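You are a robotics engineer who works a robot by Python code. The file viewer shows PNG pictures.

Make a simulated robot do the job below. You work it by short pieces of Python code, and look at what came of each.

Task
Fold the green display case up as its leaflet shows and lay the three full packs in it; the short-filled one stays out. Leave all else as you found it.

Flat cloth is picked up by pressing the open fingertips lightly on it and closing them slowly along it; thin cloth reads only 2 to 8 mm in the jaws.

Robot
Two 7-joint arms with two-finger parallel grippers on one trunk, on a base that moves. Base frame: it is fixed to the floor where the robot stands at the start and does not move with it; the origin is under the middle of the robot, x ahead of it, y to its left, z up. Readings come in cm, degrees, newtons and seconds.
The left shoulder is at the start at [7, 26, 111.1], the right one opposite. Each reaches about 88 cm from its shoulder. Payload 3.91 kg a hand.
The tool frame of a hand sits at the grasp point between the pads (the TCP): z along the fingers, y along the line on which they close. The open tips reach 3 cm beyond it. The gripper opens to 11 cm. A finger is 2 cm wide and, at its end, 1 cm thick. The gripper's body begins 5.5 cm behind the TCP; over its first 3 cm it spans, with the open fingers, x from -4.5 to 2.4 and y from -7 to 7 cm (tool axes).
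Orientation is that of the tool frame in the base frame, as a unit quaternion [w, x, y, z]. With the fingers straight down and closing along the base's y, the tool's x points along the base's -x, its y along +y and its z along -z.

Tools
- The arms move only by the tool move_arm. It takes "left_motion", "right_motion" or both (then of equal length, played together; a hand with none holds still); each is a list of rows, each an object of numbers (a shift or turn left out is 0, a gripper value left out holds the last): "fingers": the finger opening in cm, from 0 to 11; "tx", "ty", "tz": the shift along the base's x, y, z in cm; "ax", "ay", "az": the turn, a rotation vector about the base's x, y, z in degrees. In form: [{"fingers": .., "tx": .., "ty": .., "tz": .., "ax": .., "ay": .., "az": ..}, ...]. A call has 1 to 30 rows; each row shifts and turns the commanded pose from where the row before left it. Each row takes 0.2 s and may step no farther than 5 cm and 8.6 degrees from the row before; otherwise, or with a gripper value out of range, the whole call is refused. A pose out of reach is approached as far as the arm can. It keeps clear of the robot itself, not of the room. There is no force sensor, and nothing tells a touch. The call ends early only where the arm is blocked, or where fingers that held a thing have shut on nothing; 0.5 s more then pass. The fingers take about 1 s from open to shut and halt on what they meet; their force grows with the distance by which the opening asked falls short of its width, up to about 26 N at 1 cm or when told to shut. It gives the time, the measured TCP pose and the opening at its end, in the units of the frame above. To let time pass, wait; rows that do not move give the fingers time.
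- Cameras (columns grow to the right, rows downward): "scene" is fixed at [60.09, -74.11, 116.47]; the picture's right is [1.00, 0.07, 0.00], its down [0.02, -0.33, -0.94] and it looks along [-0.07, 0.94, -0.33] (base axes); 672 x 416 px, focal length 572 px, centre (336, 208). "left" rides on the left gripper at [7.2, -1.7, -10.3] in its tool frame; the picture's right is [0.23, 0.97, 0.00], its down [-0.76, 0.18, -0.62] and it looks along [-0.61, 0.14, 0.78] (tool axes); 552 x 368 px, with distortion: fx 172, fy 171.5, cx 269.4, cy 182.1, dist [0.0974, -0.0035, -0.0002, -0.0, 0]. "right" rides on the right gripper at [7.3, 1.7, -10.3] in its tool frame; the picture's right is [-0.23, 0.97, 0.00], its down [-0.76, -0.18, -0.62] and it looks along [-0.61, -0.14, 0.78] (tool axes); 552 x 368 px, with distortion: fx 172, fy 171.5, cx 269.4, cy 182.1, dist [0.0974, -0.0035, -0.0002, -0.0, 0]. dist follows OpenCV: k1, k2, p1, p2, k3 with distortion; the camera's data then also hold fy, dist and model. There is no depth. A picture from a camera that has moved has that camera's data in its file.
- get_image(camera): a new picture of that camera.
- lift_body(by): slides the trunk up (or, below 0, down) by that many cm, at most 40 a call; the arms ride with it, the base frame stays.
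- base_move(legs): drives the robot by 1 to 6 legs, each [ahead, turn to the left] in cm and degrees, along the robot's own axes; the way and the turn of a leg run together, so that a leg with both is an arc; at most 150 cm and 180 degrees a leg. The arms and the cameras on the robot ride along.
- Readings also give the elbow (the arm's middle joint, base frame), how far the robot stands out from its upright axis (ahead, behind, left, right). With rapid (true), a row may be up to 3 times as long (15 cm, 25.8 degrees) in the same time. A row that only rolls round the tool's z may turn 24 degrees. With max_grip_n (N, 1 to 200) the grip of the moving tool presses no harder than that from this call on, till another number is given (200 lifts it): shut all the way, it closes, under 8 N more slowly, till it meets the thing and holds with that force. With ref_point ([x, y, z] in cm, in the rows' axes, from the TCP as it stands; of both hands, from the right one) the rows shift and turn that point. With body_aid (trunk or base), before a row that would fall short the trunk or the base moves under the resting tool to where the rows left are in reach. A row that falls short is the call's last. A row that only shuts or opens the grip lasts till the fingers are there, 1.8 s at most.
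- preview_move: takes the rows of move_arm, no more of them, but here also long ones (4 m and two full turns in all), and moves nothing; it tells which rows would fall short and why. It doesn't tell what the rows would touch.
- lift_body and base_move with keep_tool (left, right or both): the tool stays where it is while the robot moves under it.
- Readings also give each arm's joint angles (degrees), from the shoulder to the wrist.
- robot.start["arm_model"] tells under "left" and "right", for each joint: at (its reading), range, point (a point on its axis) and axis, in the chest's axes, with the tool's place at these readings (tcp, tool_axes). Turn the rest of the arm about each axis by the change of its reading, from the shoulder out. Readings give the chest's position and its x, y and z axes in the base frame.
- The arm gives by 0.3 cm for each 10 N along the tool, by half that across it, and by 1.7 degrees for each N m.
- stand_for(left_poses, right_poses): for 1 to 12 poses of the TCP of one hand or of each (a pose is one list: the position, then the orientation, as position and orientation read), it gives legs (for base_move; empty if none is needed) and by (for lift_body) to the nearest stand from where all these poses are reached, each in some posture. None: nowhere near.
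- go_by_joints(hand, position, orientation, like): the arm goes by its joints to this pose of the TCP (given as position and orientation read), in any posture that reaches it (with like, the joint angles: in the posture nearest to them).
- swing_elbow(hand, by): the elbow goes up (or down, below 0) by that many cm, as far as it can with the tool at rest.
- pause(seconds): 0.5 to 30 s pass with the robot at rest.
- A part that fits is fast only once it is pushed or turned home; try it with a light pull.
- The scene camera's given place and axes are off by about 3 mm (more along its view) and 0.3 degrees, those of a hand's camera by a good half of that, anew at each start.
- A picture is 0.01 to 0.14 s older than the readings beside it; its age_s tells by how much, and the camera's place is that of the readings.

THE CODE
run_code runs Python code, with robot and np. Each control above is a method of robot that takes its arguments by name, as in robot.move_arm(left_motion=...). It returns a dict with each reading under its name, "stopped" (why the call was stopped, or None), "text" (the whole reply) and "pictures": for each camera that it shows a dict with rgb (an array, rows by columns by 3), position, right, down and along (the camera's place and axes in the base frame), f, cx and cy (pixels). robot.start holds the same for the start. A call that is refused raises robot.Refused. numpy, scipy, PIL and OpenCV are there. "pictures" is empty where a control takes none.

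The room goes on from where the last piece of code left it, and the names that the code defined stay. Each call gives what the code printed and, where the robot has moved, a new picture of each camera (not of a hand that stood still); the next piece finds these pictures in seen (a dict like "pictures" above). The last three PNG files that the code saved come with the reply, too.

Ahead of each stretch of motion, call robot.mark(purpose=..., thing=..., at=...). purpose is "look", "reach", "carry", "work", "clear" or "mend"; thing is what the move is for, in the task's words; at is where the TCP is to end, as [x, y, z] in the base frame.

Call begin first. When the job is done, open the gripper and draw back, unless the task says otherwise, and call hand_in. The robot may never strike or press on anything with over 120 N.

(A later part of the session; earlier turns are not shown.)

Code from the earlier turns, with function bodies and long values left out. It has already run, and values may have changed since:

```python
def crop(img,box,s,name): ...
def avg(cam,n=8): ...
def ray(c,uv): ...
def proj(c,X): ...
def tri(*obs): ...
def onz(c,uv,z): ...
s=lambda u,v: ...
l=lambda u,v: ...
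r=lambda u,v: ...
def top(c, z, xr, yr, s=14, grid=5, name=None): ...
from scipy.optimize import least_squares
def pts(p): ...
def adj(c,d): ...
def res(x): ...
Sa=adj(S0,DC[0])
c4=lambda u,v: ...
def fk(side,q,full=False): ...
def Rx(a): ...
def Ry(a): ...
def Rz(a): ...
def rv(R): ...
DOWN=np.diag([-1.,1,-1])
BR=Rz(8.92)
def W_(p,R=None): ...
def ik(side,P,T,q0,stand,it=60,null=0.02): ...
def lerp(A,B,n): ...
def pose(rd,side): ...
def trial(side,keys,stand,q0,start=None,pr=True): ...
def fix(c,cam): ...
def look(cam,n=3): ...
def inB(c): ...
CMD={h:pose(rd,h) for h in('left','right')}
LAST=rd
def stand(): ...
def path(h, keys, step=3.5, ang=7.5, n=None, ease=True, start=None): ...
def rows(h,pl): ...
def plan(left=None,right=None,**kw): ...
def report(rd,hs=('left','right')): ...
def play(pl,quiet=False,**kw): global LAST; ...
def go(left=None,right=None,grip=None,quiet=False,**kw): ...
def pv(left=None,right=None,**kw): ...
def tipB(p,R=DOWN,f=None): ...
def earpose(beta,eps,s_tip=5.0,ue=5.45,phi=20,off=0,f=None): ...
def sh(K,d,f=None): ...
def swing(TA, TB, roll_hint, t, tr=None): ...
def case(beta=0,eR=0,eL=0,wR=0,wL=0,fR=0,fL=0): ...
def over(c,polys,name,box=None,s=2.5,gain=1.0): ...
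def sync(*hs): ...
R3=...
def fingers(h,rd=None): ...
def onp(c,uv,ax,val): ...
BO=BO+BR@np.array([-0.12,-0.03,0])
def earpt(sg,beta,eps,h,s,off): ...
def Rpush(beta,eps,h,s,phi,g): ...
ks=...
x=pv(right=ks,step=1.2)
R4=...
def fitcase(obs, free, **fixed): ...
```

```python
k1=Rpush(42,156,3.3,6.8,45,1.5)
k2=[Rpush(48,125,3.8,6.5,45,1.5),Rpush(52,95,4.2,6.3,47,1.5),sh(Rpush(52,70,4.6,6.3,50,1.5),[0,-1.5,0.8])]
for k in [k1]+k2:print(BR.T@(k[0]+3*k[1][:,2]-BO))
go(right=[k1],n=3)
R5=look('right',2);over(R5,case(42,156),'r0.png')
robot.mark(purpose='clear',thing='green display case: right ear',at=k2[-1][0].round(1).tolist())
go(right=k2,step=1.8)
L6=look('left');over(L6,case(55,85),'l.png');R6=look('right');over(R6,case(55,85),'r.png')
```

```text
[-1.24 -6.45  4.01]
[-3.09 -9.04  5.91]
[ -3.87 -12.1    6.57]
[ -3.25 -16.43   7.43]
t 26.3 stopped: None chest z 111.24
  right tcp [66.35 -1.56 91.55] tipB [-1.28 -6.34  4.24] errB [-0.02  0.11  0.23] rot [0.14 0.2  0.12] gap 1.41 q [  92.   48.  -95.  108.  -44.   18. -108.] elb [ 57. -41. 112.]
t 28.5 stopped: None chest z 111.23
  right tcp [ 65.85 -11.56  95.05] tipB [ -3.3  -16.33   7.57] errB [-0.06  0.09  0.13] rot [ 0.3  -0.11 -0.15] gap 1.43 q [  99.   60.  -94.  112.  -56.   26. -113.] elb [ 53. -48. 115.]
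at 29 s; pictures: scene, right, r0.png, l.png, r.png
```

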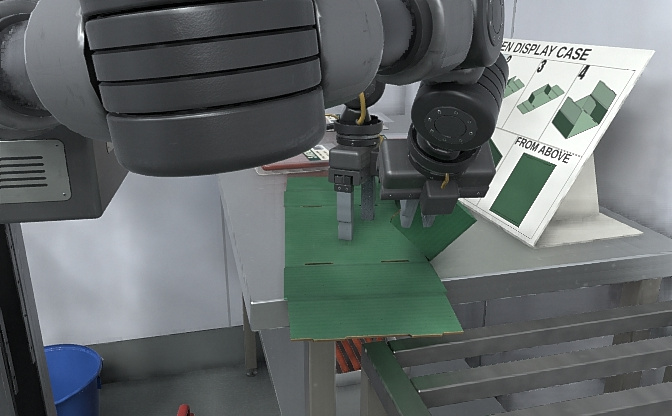

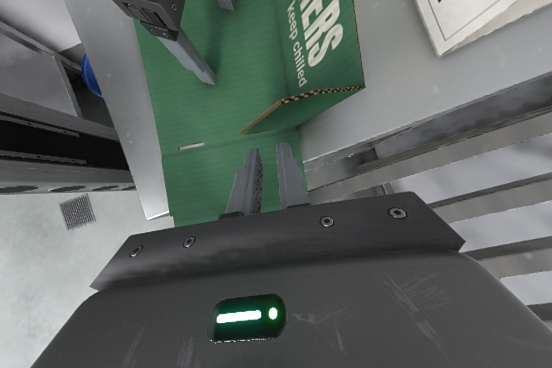

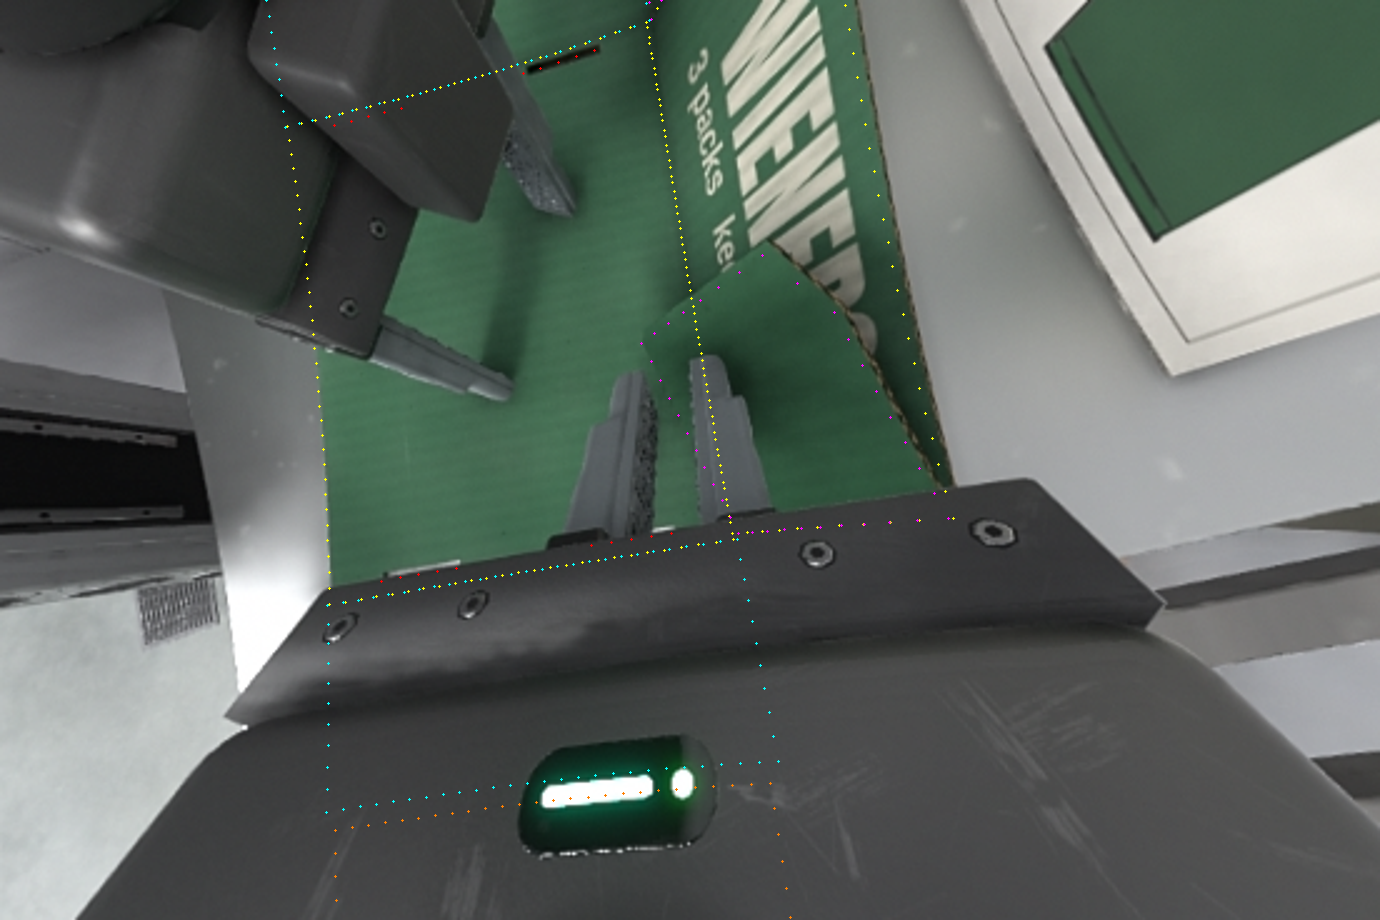

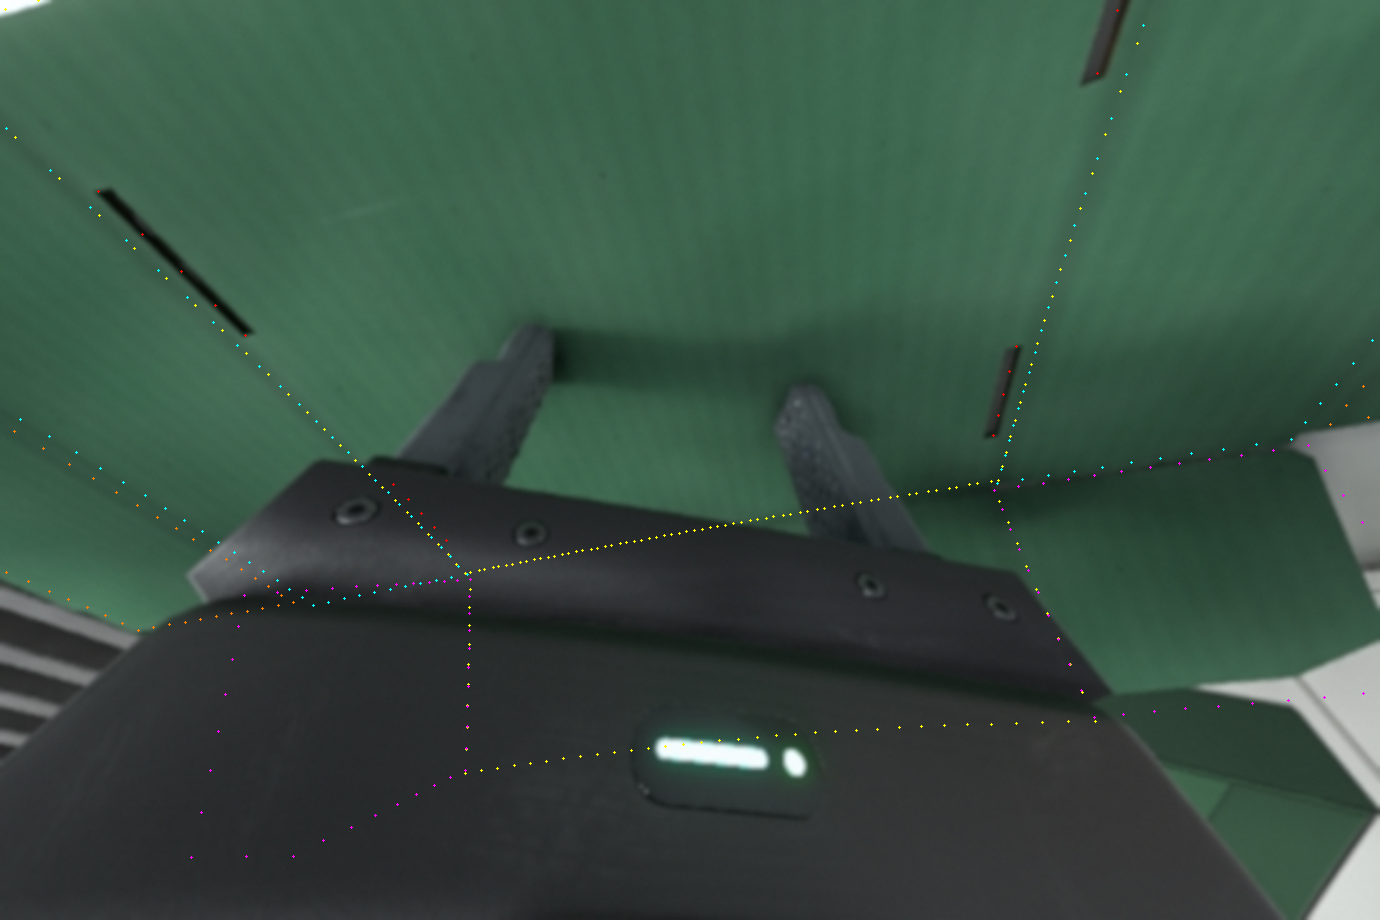

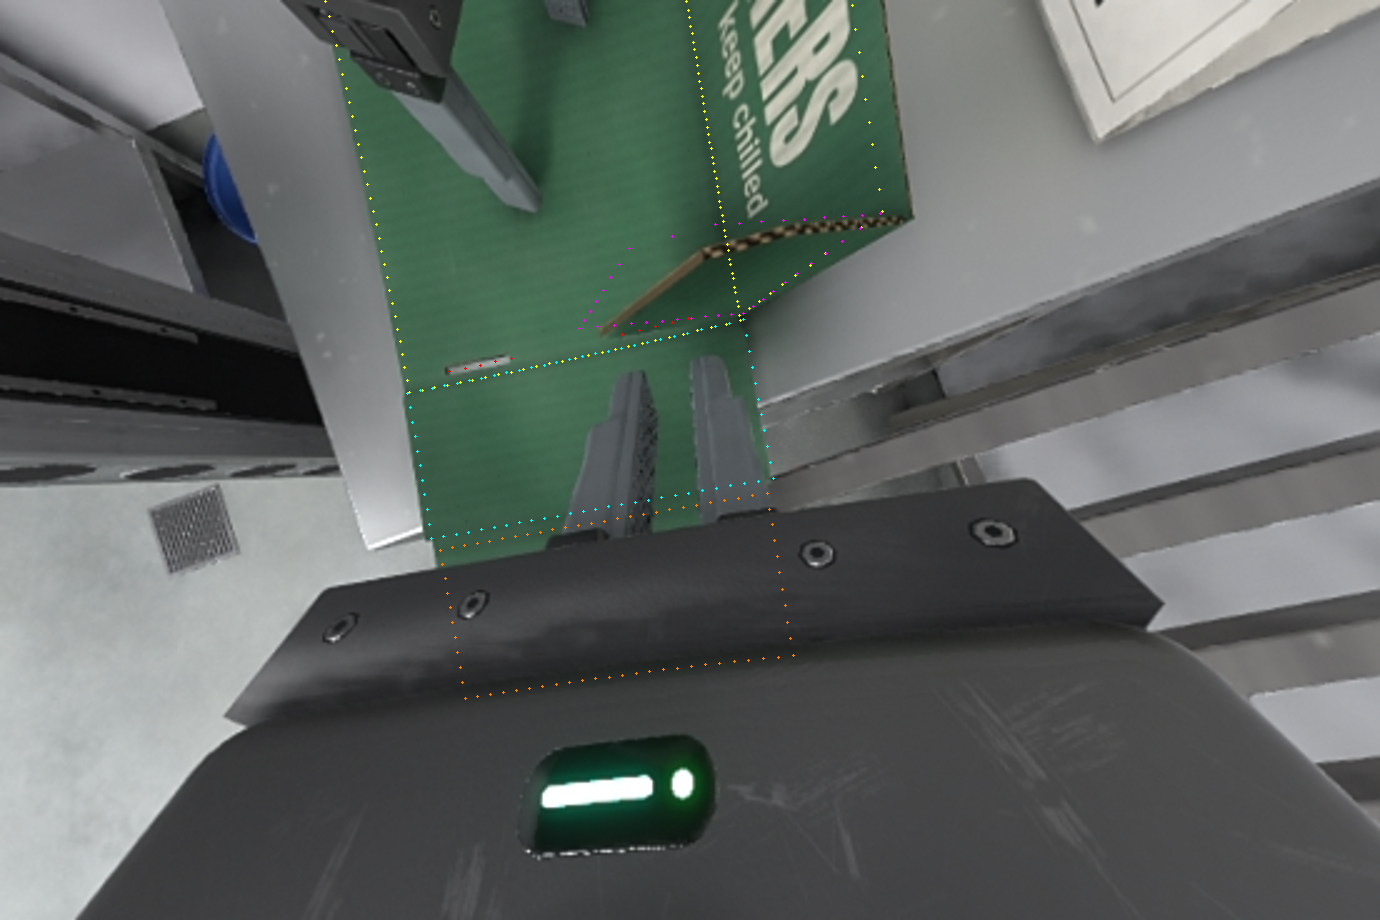

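```python
fitcase([(R6,'earR',4,l(603,331)),(R6,'earR',3,l(704,254)),(R6,'earR',1,l(905,219)),(R6,'back',(1,2),l(884,2)),(R6,'back',2,l(911,216))],dict(beta=55,eR=80));
fitcase([(R5,'earR',4,l(643,333)),(R5,'earR',3,l(770,241)),(R5,'earR',2,l(843,308)),(R5,'back',(1,2),l(858,2)),(R5,'back',(1,2),l(951,480))],dict(beta=55,eR=140));
```

```text
{'beta': 43.89, 'eR': 79.6} res [ 0.06 -0.04 -0.03 -0.06  0.03  0.01  0.05  0.05  0.04 -0.15  0.06 -0.03  0.01]
{'beta': 39.82, 'eR': 156.4} res [ 0.31  0.03 -0.04  0.34  0.    0.06  0.11  0.01  0.03 -0.23 -0.08]
at 29 s; pictures: none, as the robot has not moved
```

```python
def Rback(beta,v=-5,h=4.6,phi=72,off=0,f=None,out=0):
    K=earpose(beta,0,s_tip=-(v+11.8),ue=h,phi=phi,off=-off,f=f);return (K[0]-out*K[1][:,2],K[1],f)
Kb=Rback(66,off=2.5,f=4.5);Ka=Rback(66,off=2.5,f=4.5,out=6)
def tipof(K):return (BR.T@(K[0]+3*K[1][:,2]-BO)).round(2)
def tipW(p,T,f=None):return (W_(p)-3*T[:,2],T,f)
Tm=lerp(CMD['right'],Ka,10)
ks=[tipW([0,-15,11.8],Tm[3][1],2.8),tipW([4,-10.5,12],Tm[7][1],4),Ka,Kb]
print([tipof(k) for k in ks],tipof(Rback(80)))
trial('right',ks+[Rback(80)],stand(),LAST['right_joint angles'])
# leaflet's top corners
lb1,lb2=np.array([68.21,42.62,85.04]),np.array([83.09,1.68,85.04]);e=(lb1-lb2)/np.linalg.norm(lb1-lb2)
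for b,uv in((lb2,(655,50.4)),(lb1,(485.6,37))):
    o,d=ray(Sa,uv);X=o+d*((b-o)@e)/(d@e);print('leaf top',X,BR.T@(X-BO))
x=pv(right=ks+[Rback(80)],step=2.5)
```

```text
[array([  0. , -15. ,  11.8]), array([  4. , -10.5,  12. ]), array([ 6.3 , -6.85,  8.45]), array([ 3.98, -5.  ,  3.23])] [ 0.63 -5.    4.6 ]
   [69.3 -9.3 99.5] [ 109.   45.  -99.   93.  -70.   39. -116.] err 0.0 0.0 elbow [ 57. -39. 120.] j5 [ 71. -20. 122.]
   [73.  -3.7 99.8] [ 113.   21. -117.   66.  -77.   56. -127.] err 0.0 0.0 elbow [ 60. -25. 124.] j5 [ 77.  -9. 123.]
   [74.9  0.5 96.2] [ 111.    4. -139.   48.  -69.   76. -129.] err 0.0 0.0 elbow [ 60. -15. 122.] j5 [ 78.  -1. 118.]
   [72.3  1.9 91. ] [ 105.   10. -123.   57.  -71.   58. -123.] err 0.0 0.0 elbow [ 61. -18. 119.] j5 [ 77.  -1. 114.]
   [68.3  1.3 92.6] [ 105.   25. -103.   88.  -69.   29. -106.] err 0.0 0.0 elbow [ 61. -27. 120.] j5 [ 70.  -5. 118.]
leaf top [ 97.16   6.79 111.52] [30.47 -4.99 26.33]
leaf top [ 82.4   47.78 111.41] [22.25 37.78 26.22]
15 rows: every row is in reach
at 29 s; pictures: scene
```

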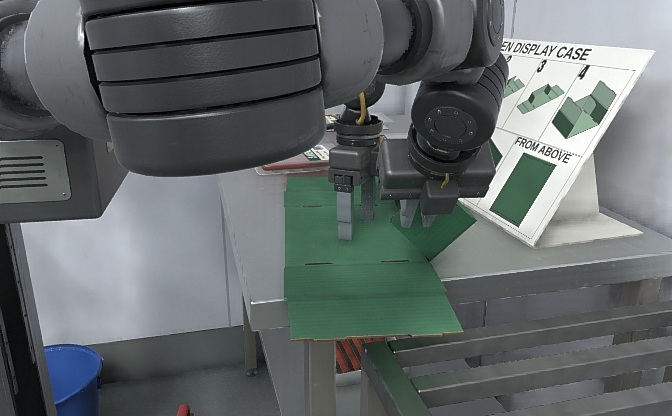

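```python
robot.mark(purpose='reach',thing='green display case: back wall',at=Kb[0].round(1).tolist())
go(right=ks,step=2.5)
over(look('right',1),case(44,80),'r0.png')
sync('right')
robot.mark(purpose='work',thing='green display case: hold the back wall up',at=Rback(80)[0].round(1).tolist())
rd=go(right=[Rback(70,off=1.2,f=3),Rback(76,off=0.3,f=1.2),Rback(80,off=0.05,f=0)],n=8,grip=20);report(rd,['left'])
over(look('left'),case(80,80),'l.png');over(look('right'),case(80,80),'r.png')
```

```text
t 31.5 stopped: None chest z 111.29
  right tcp [72.25  2.21 91.35] tipB [ 4.01 -4.73  3.55] errB [0.01 0.27 0.32] rot [ 0.02 -0.37 -0.02] gap 4.46 q [ 105.   11. -123.   59.  -70.   57. -122.] elb [ 61. -18. 120.]
t 33.4 stopped: None chest z 111.28
  right tcp [68.25  1.21 92.41] tipB [ 0.54 -5.1   4.41] errB [-0.13 -0.1  -0.18] rot [-0.02  0.14 -0.14] gap 0.22 q [ 106.   25. -107.   89.  -65.   30. -104.] elb [ 61. -27. 120.]
t 33.4 stopped: None chest z 111.28
  left tcp [58.05  6.36 88.22] tipB [-8.22  0.64  0.03] errB [-0.26 -0.05  0.43] rot [-0.07 -0.22 -0.15] gap 8.09 q [ 110.  -11. -112.   90.  -64.   20.  158.] elb [ 48.  27. 123.]
at 33 s; pictures: scene, right, r0.png, l.png, r.png
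```

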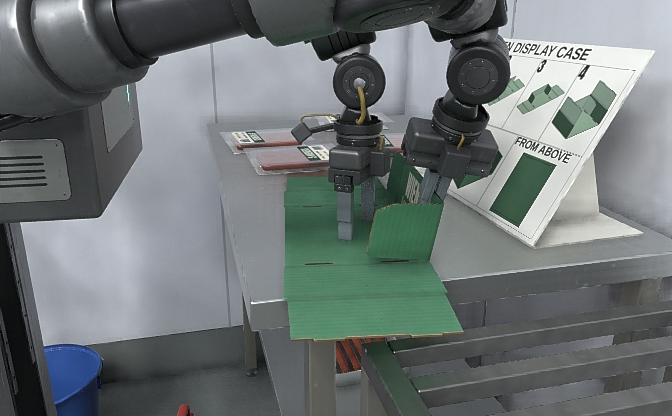

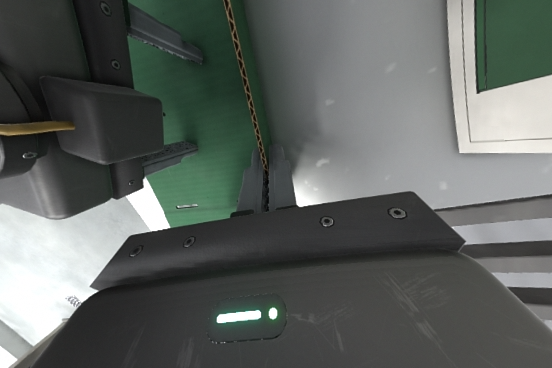

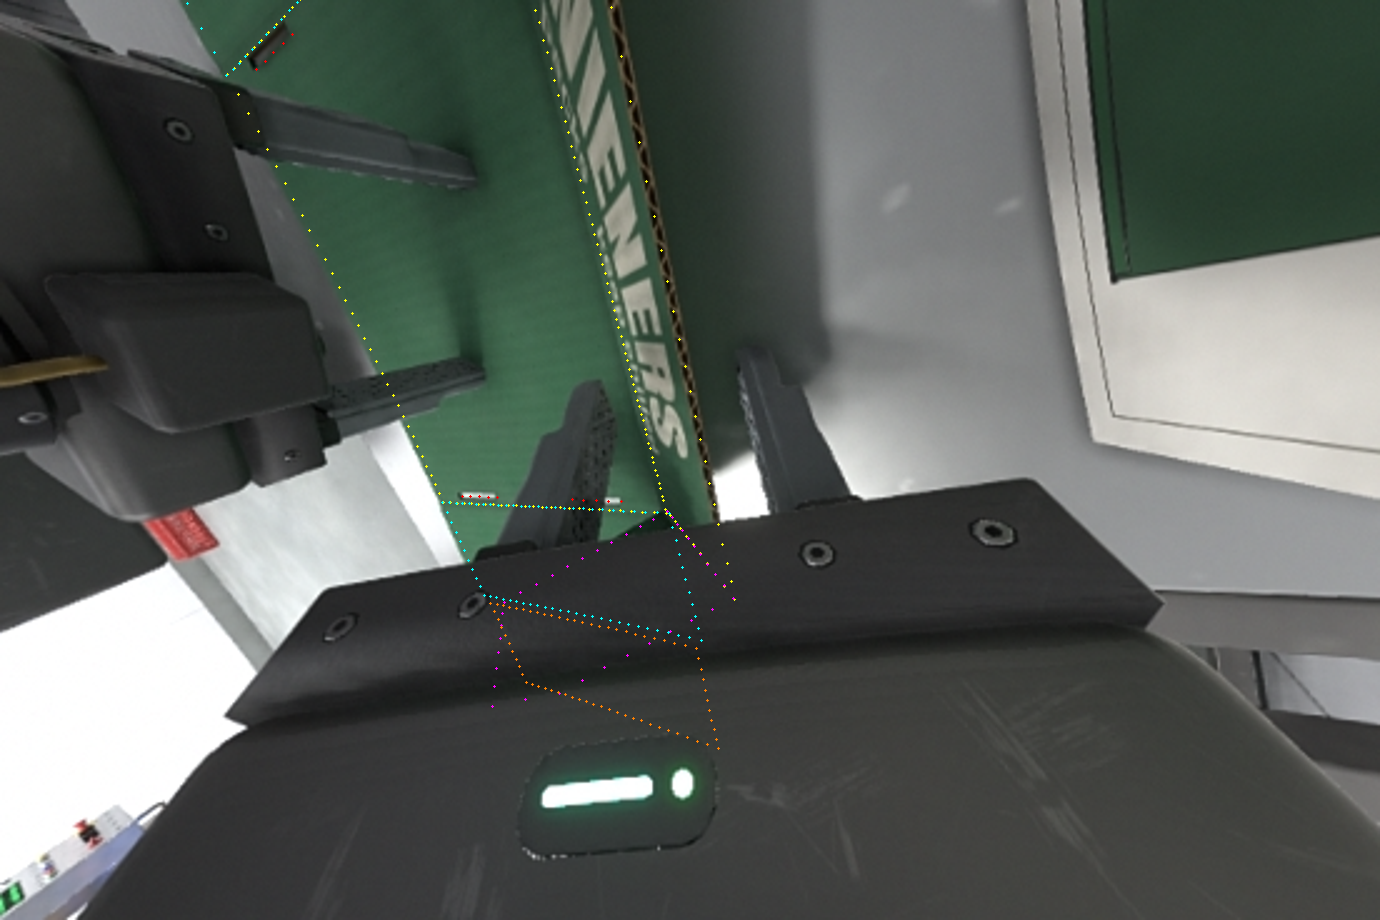

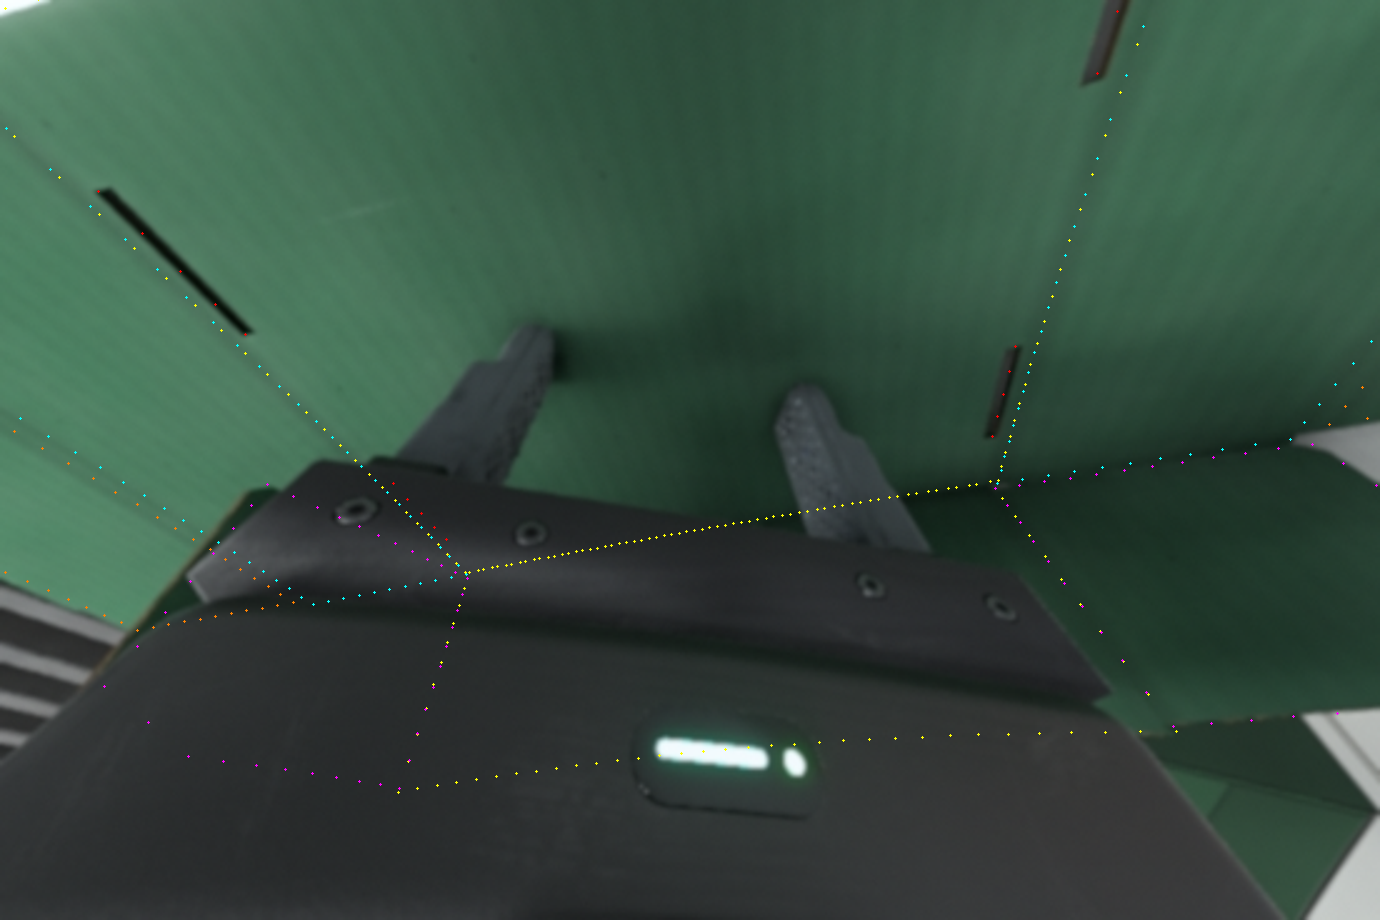

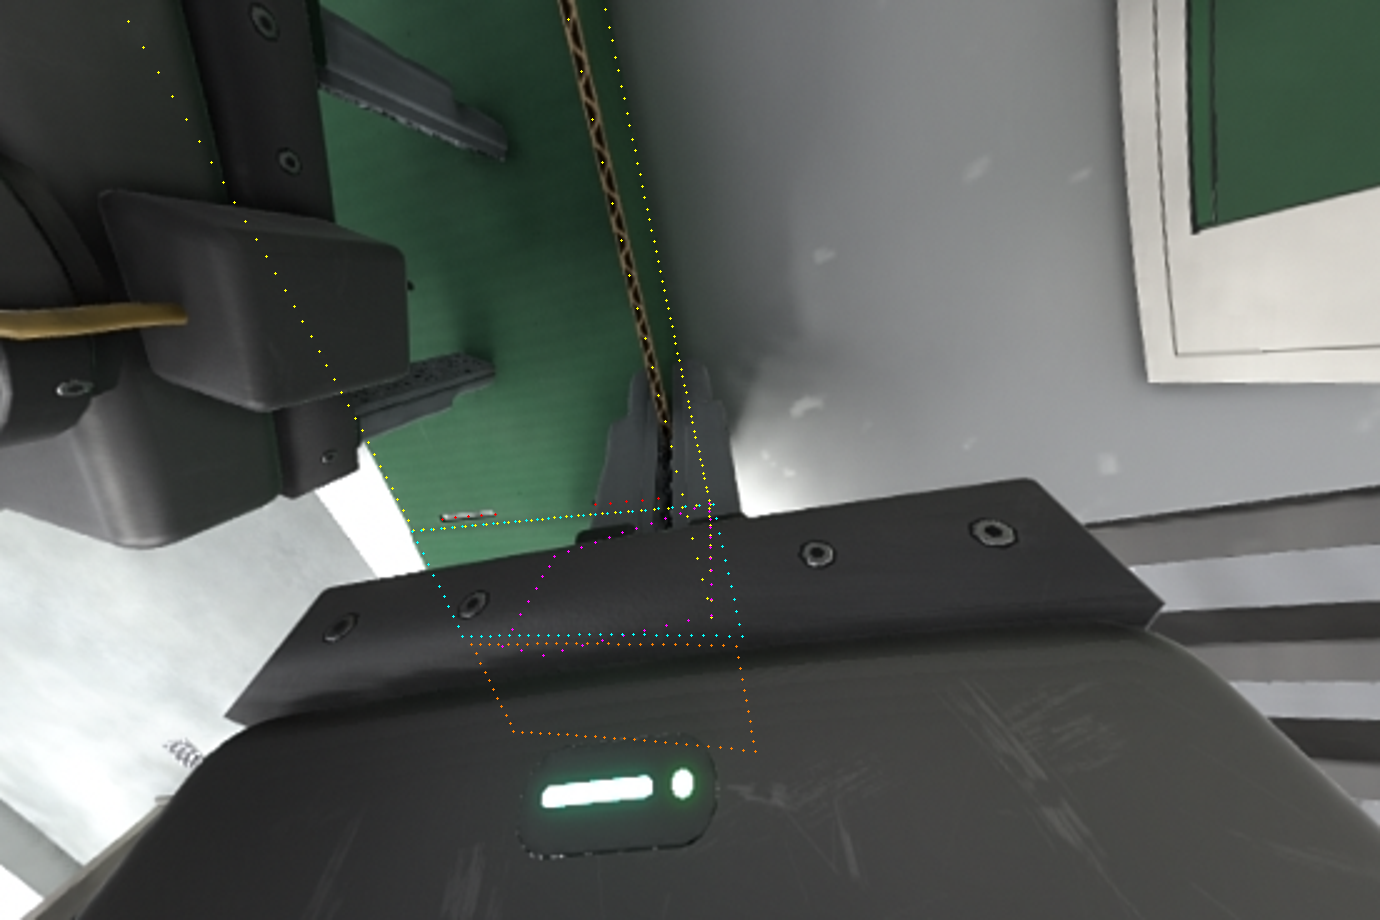

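```python
def fpts(g=0):
    o=[]
    for z,wx,th in[(3,0.95,0.8),(2.5,1,1),(0.2,1,1.04),(0.1,1.15,1.5),(-0.5,1.15,1.5),(-1,1.15,1.5),(-2,1.15,1.5),(-3,1.2,1.55),(-4,1.2,1.55)]:
        for sx in(1,-1):
            for sy in(1,-1):o+=[[sx*wx,sy*(g/2+th),z],[sx*wx,sy*g/2,z]]
    return np.array(o)
TLe=Rx(-18)@Rz(-28)@DOWN
def Lpush(beta,eps,h=4.4,s=6.8,T=TLe,extra=0):
    p=earpt(1,beta,eps,h,s,0);n=earpt(1,beta,eps,h,s,1)-p;a=earpt(1,beta,eps,h+1,s,0)-p
    q=(fpts()-[0,0,3])@T.T;q=q[q@a+h<7.7]
    return tipB(p+n*(0.15+extra-(q@n).min()),T,0)
print(TLe[:,2])
K0=Lpush(80,0,s=6.3,extra=1.0)
Tm=lerp(CMD['left'],K0,10)
kapp=[tipW([-8,2.5,4],Tm[1][1],6),tipW([-5.5,11,10],Tm[5][1],2),tipW([0,18,10.8],Tm[8][1],0),tipW(tipof(K0)+[0.3,1.4,4.6],K0[1],0),K0]
kp=[Lpush(80,e,s=6.3+0.6*min(1,e/90)+0.4*max(0,(e-90)/75)) for e in range(15,166,15)]
print([tipof(k) for k in kapp+kp])
trial('left',kapp+kp[::3],stand(),LAST['left_joint angles'])
x=pv(left=kapp+kp,step=2.5)
if 'every row' in x['text']:
    robot.mark(purpose='reach',thing='green display case: left ear',at=K0[0].round(1).tolist())
    rd=go(left=kapp,step=3);report(rd,['right'])
    over(look('left'),case(80,77),'l.png');over(look('scene'),case(80,77),'s.png',(260,90,530,350),4)
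```

```text
[ 0.   -0.31 -0.95]
[array([-8. ,  2.5,  4. ]), array([-5.5, 11. , 10. ]), array([-0. , 18. , 10.8]), array([ 4.23, 19.5 ,  8.33]), array([ 3.93, 18.1 ,  3.73]), array([ 1.07, 18.58,  4.24]), array([-0.99, 18.43,  4.6 ]), array([-2.96, 17.61,  4.95]), array([-4.65, 16.13,  5.24]), array([-5.65, 14.7 ,  5.42]), array([-6.28, 13.08,  5.53]), array([-6.46, 11.26,  5.56]), array([-6.15,  9.39,  5.51]), array([-5.3 ,  7.6 ,  5.36]), array([-3.96,  6.08,  5.12]), array([-2.54,  5.07,  4.87])]
   [58.   8.4 92.2] [ 113.   -4. -107.   94.  -66.   21.  157.] err 0.0 0.0 elbow [ 47.  31. 125.] j5 [ 55.  10. 118.]
   [59.1 17.6 98.1] [ 116.   13. -105.  100.  -65.   25.  148.] err 0.0 0.0 elbow [ 44.  42. 127.] j5 [ 55.  22. 124.]
   [63.4 25.6 98.9] [ 116.   21. -109.   90.  -64.   30.  132.] err 0.0 0.0 elbow [ 42.  47. 126.] j5 [ 59.  31. 124.]
   [67.3 27.8 96.4] [ 112.   19. -112.   79.  -62.   33.  123.] err 0.0 0.0 elbow [ 43.  46. 124.] j5 [ 63.  33. 121.]
   [67.2 26.4 91.8] [ 107.   18. -111.   80.  -60.   28.  124.] err 0.0 0.0 elbow [ 44.  46. 121.] j5 [ 63.  32. 117.]
   [64.3 26.4 92.3] [ 107.   23. -108.   89.  -62.   24.  128.] err 0.0 0.0 elbow [ 43.  48. 121.] j5 [ 60.  33. 117.]
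   [59.1 23.1 93.3] [ 108.   25. -103.  104.  -62.   19.  140.] err 0.0 0.0 elbow [ 42.  49. 121.] j5 [ 55.  30. 118.]
   [58.  18.  93.6] [ 107.   20. -101.  106.  -62.   16.  148.] err 0.0 0.0 elbow [ 44.  46. 122.] j5 [ 55.  26. 119.]
   [61.3 13.3 93.2] [ 106.   11. -101.   95.  -63.   17.  146.] err 0.0 0.0 elbow [ 46.  41. 121.] j5 [ 58.  21. 118.]
27 rows: every row is in reach
t 37.4 stopped: None chest z 111.06
  left tcp [67.11 26.7  91.75] tipB [ 3.87 18.41  3.71] errB [-0.06  0.31 -0.02] rot [ 0.02 -0.05  0.09] gap 0.0 q [ 109.   18. -116.   82.  -56.   30.  127.] elb [ 44.  46. 122.]
t 37.4 stopped: None chest z 111.06
  right tcp [68.42  1.26 92.47] tipB [ 0.71 -5.08  4.47] errB [ 0.05 -0.08 -0.12] rot [ 0.01  0.3  -0.03] gap 0.21 q [ 106.   25. -107.   89.  -65.   30. -104.] elb [ 61. -27. 120.]
at 37 s; pictures: scene, left, l.png, s.png
```

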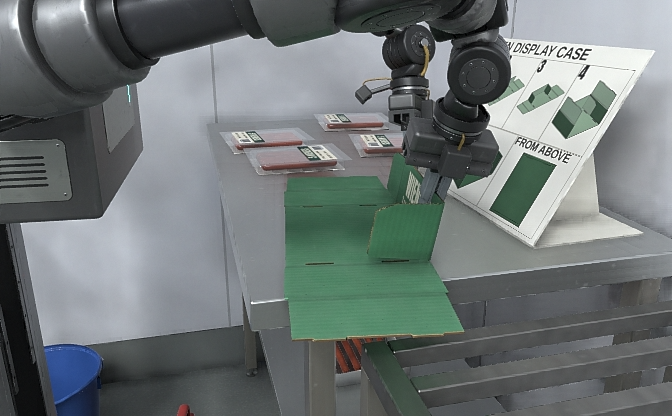

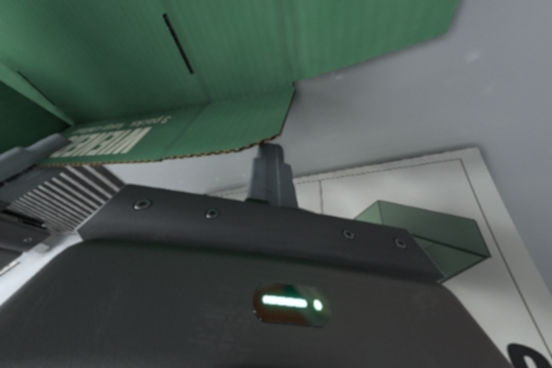

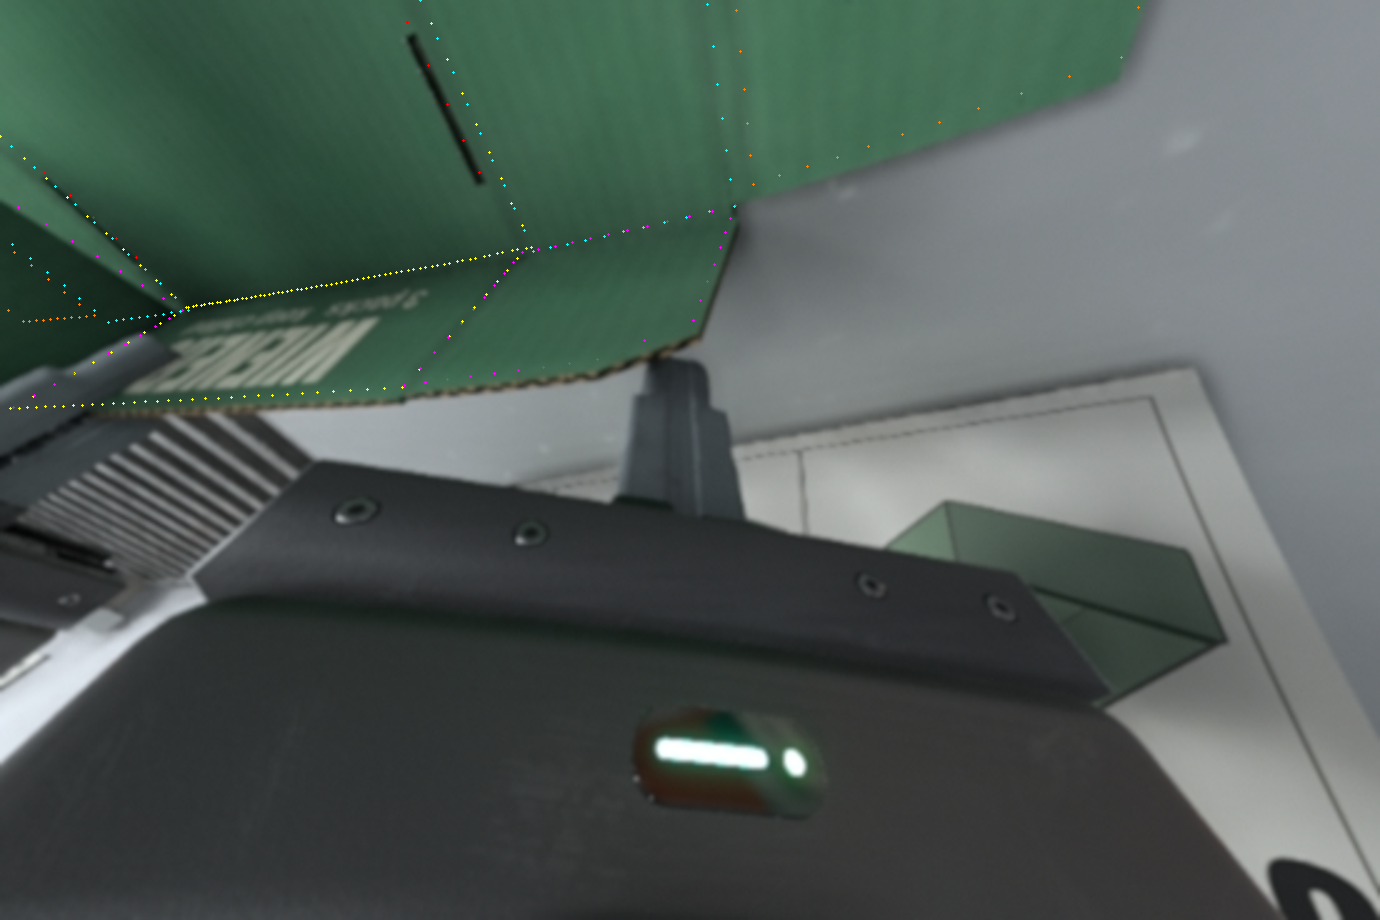

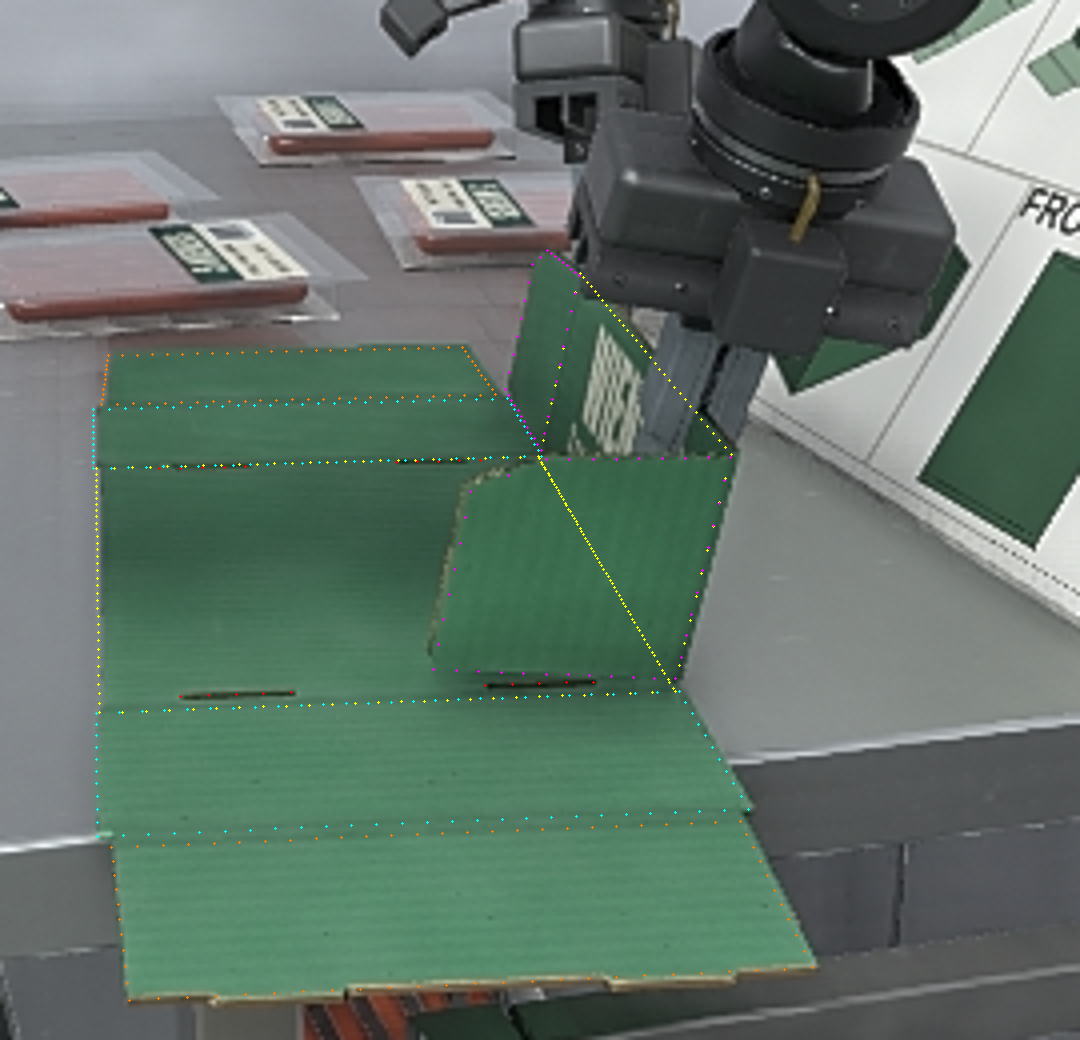

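```python
BO=BO+BR@np.array([0.18,0.03,0])
kp=[Lpush(80,e,s=6.2+0.5*min(1,e/90)+0.4*max(0,(e-90)/75)) for e in range(15,166,15)]
robot.mark(purpose='work',thing='green display case: fold the left ear in',at=kp[-1][0].round(1).tolist())
rd=go(left=kp,step=1.4);report(rd,['right'])
over(look('left'),case(80,77,165),'l.png');over(look('right'),case(80,77,165),'r.png');over(look('scene'),case(80,77,165),'s.png',(260,90,530,350),4)
```

```text
t 42.1 stopped: None chest z 111.08
  left tcp [62.86 12.95 92.87] tipB [-2.64  5.45  4.83] errB [-0.15  0.18 -0.04] rot [ 0.02 -0.05  0.09] gap 0.0 q [ 110.    8. -109.   92.  -54.   22.  147.] elb [ 46.  40. 123.]
t 42.1 stopped: None chest z 111.08
  right tcp [68.43  1.23 92.47] tipB [ 0.53 -5.14  4.47] errB [ 0.05 -0.11 -0.12] rot [0.   0.28 0.04] gap 0.21 q [ 106.   25. -107.   89.  -65.   30. -104.] elb [ 61. -27. 120.]
at 42 s; pictures: scene, left, l.png, r.png, s.png
```

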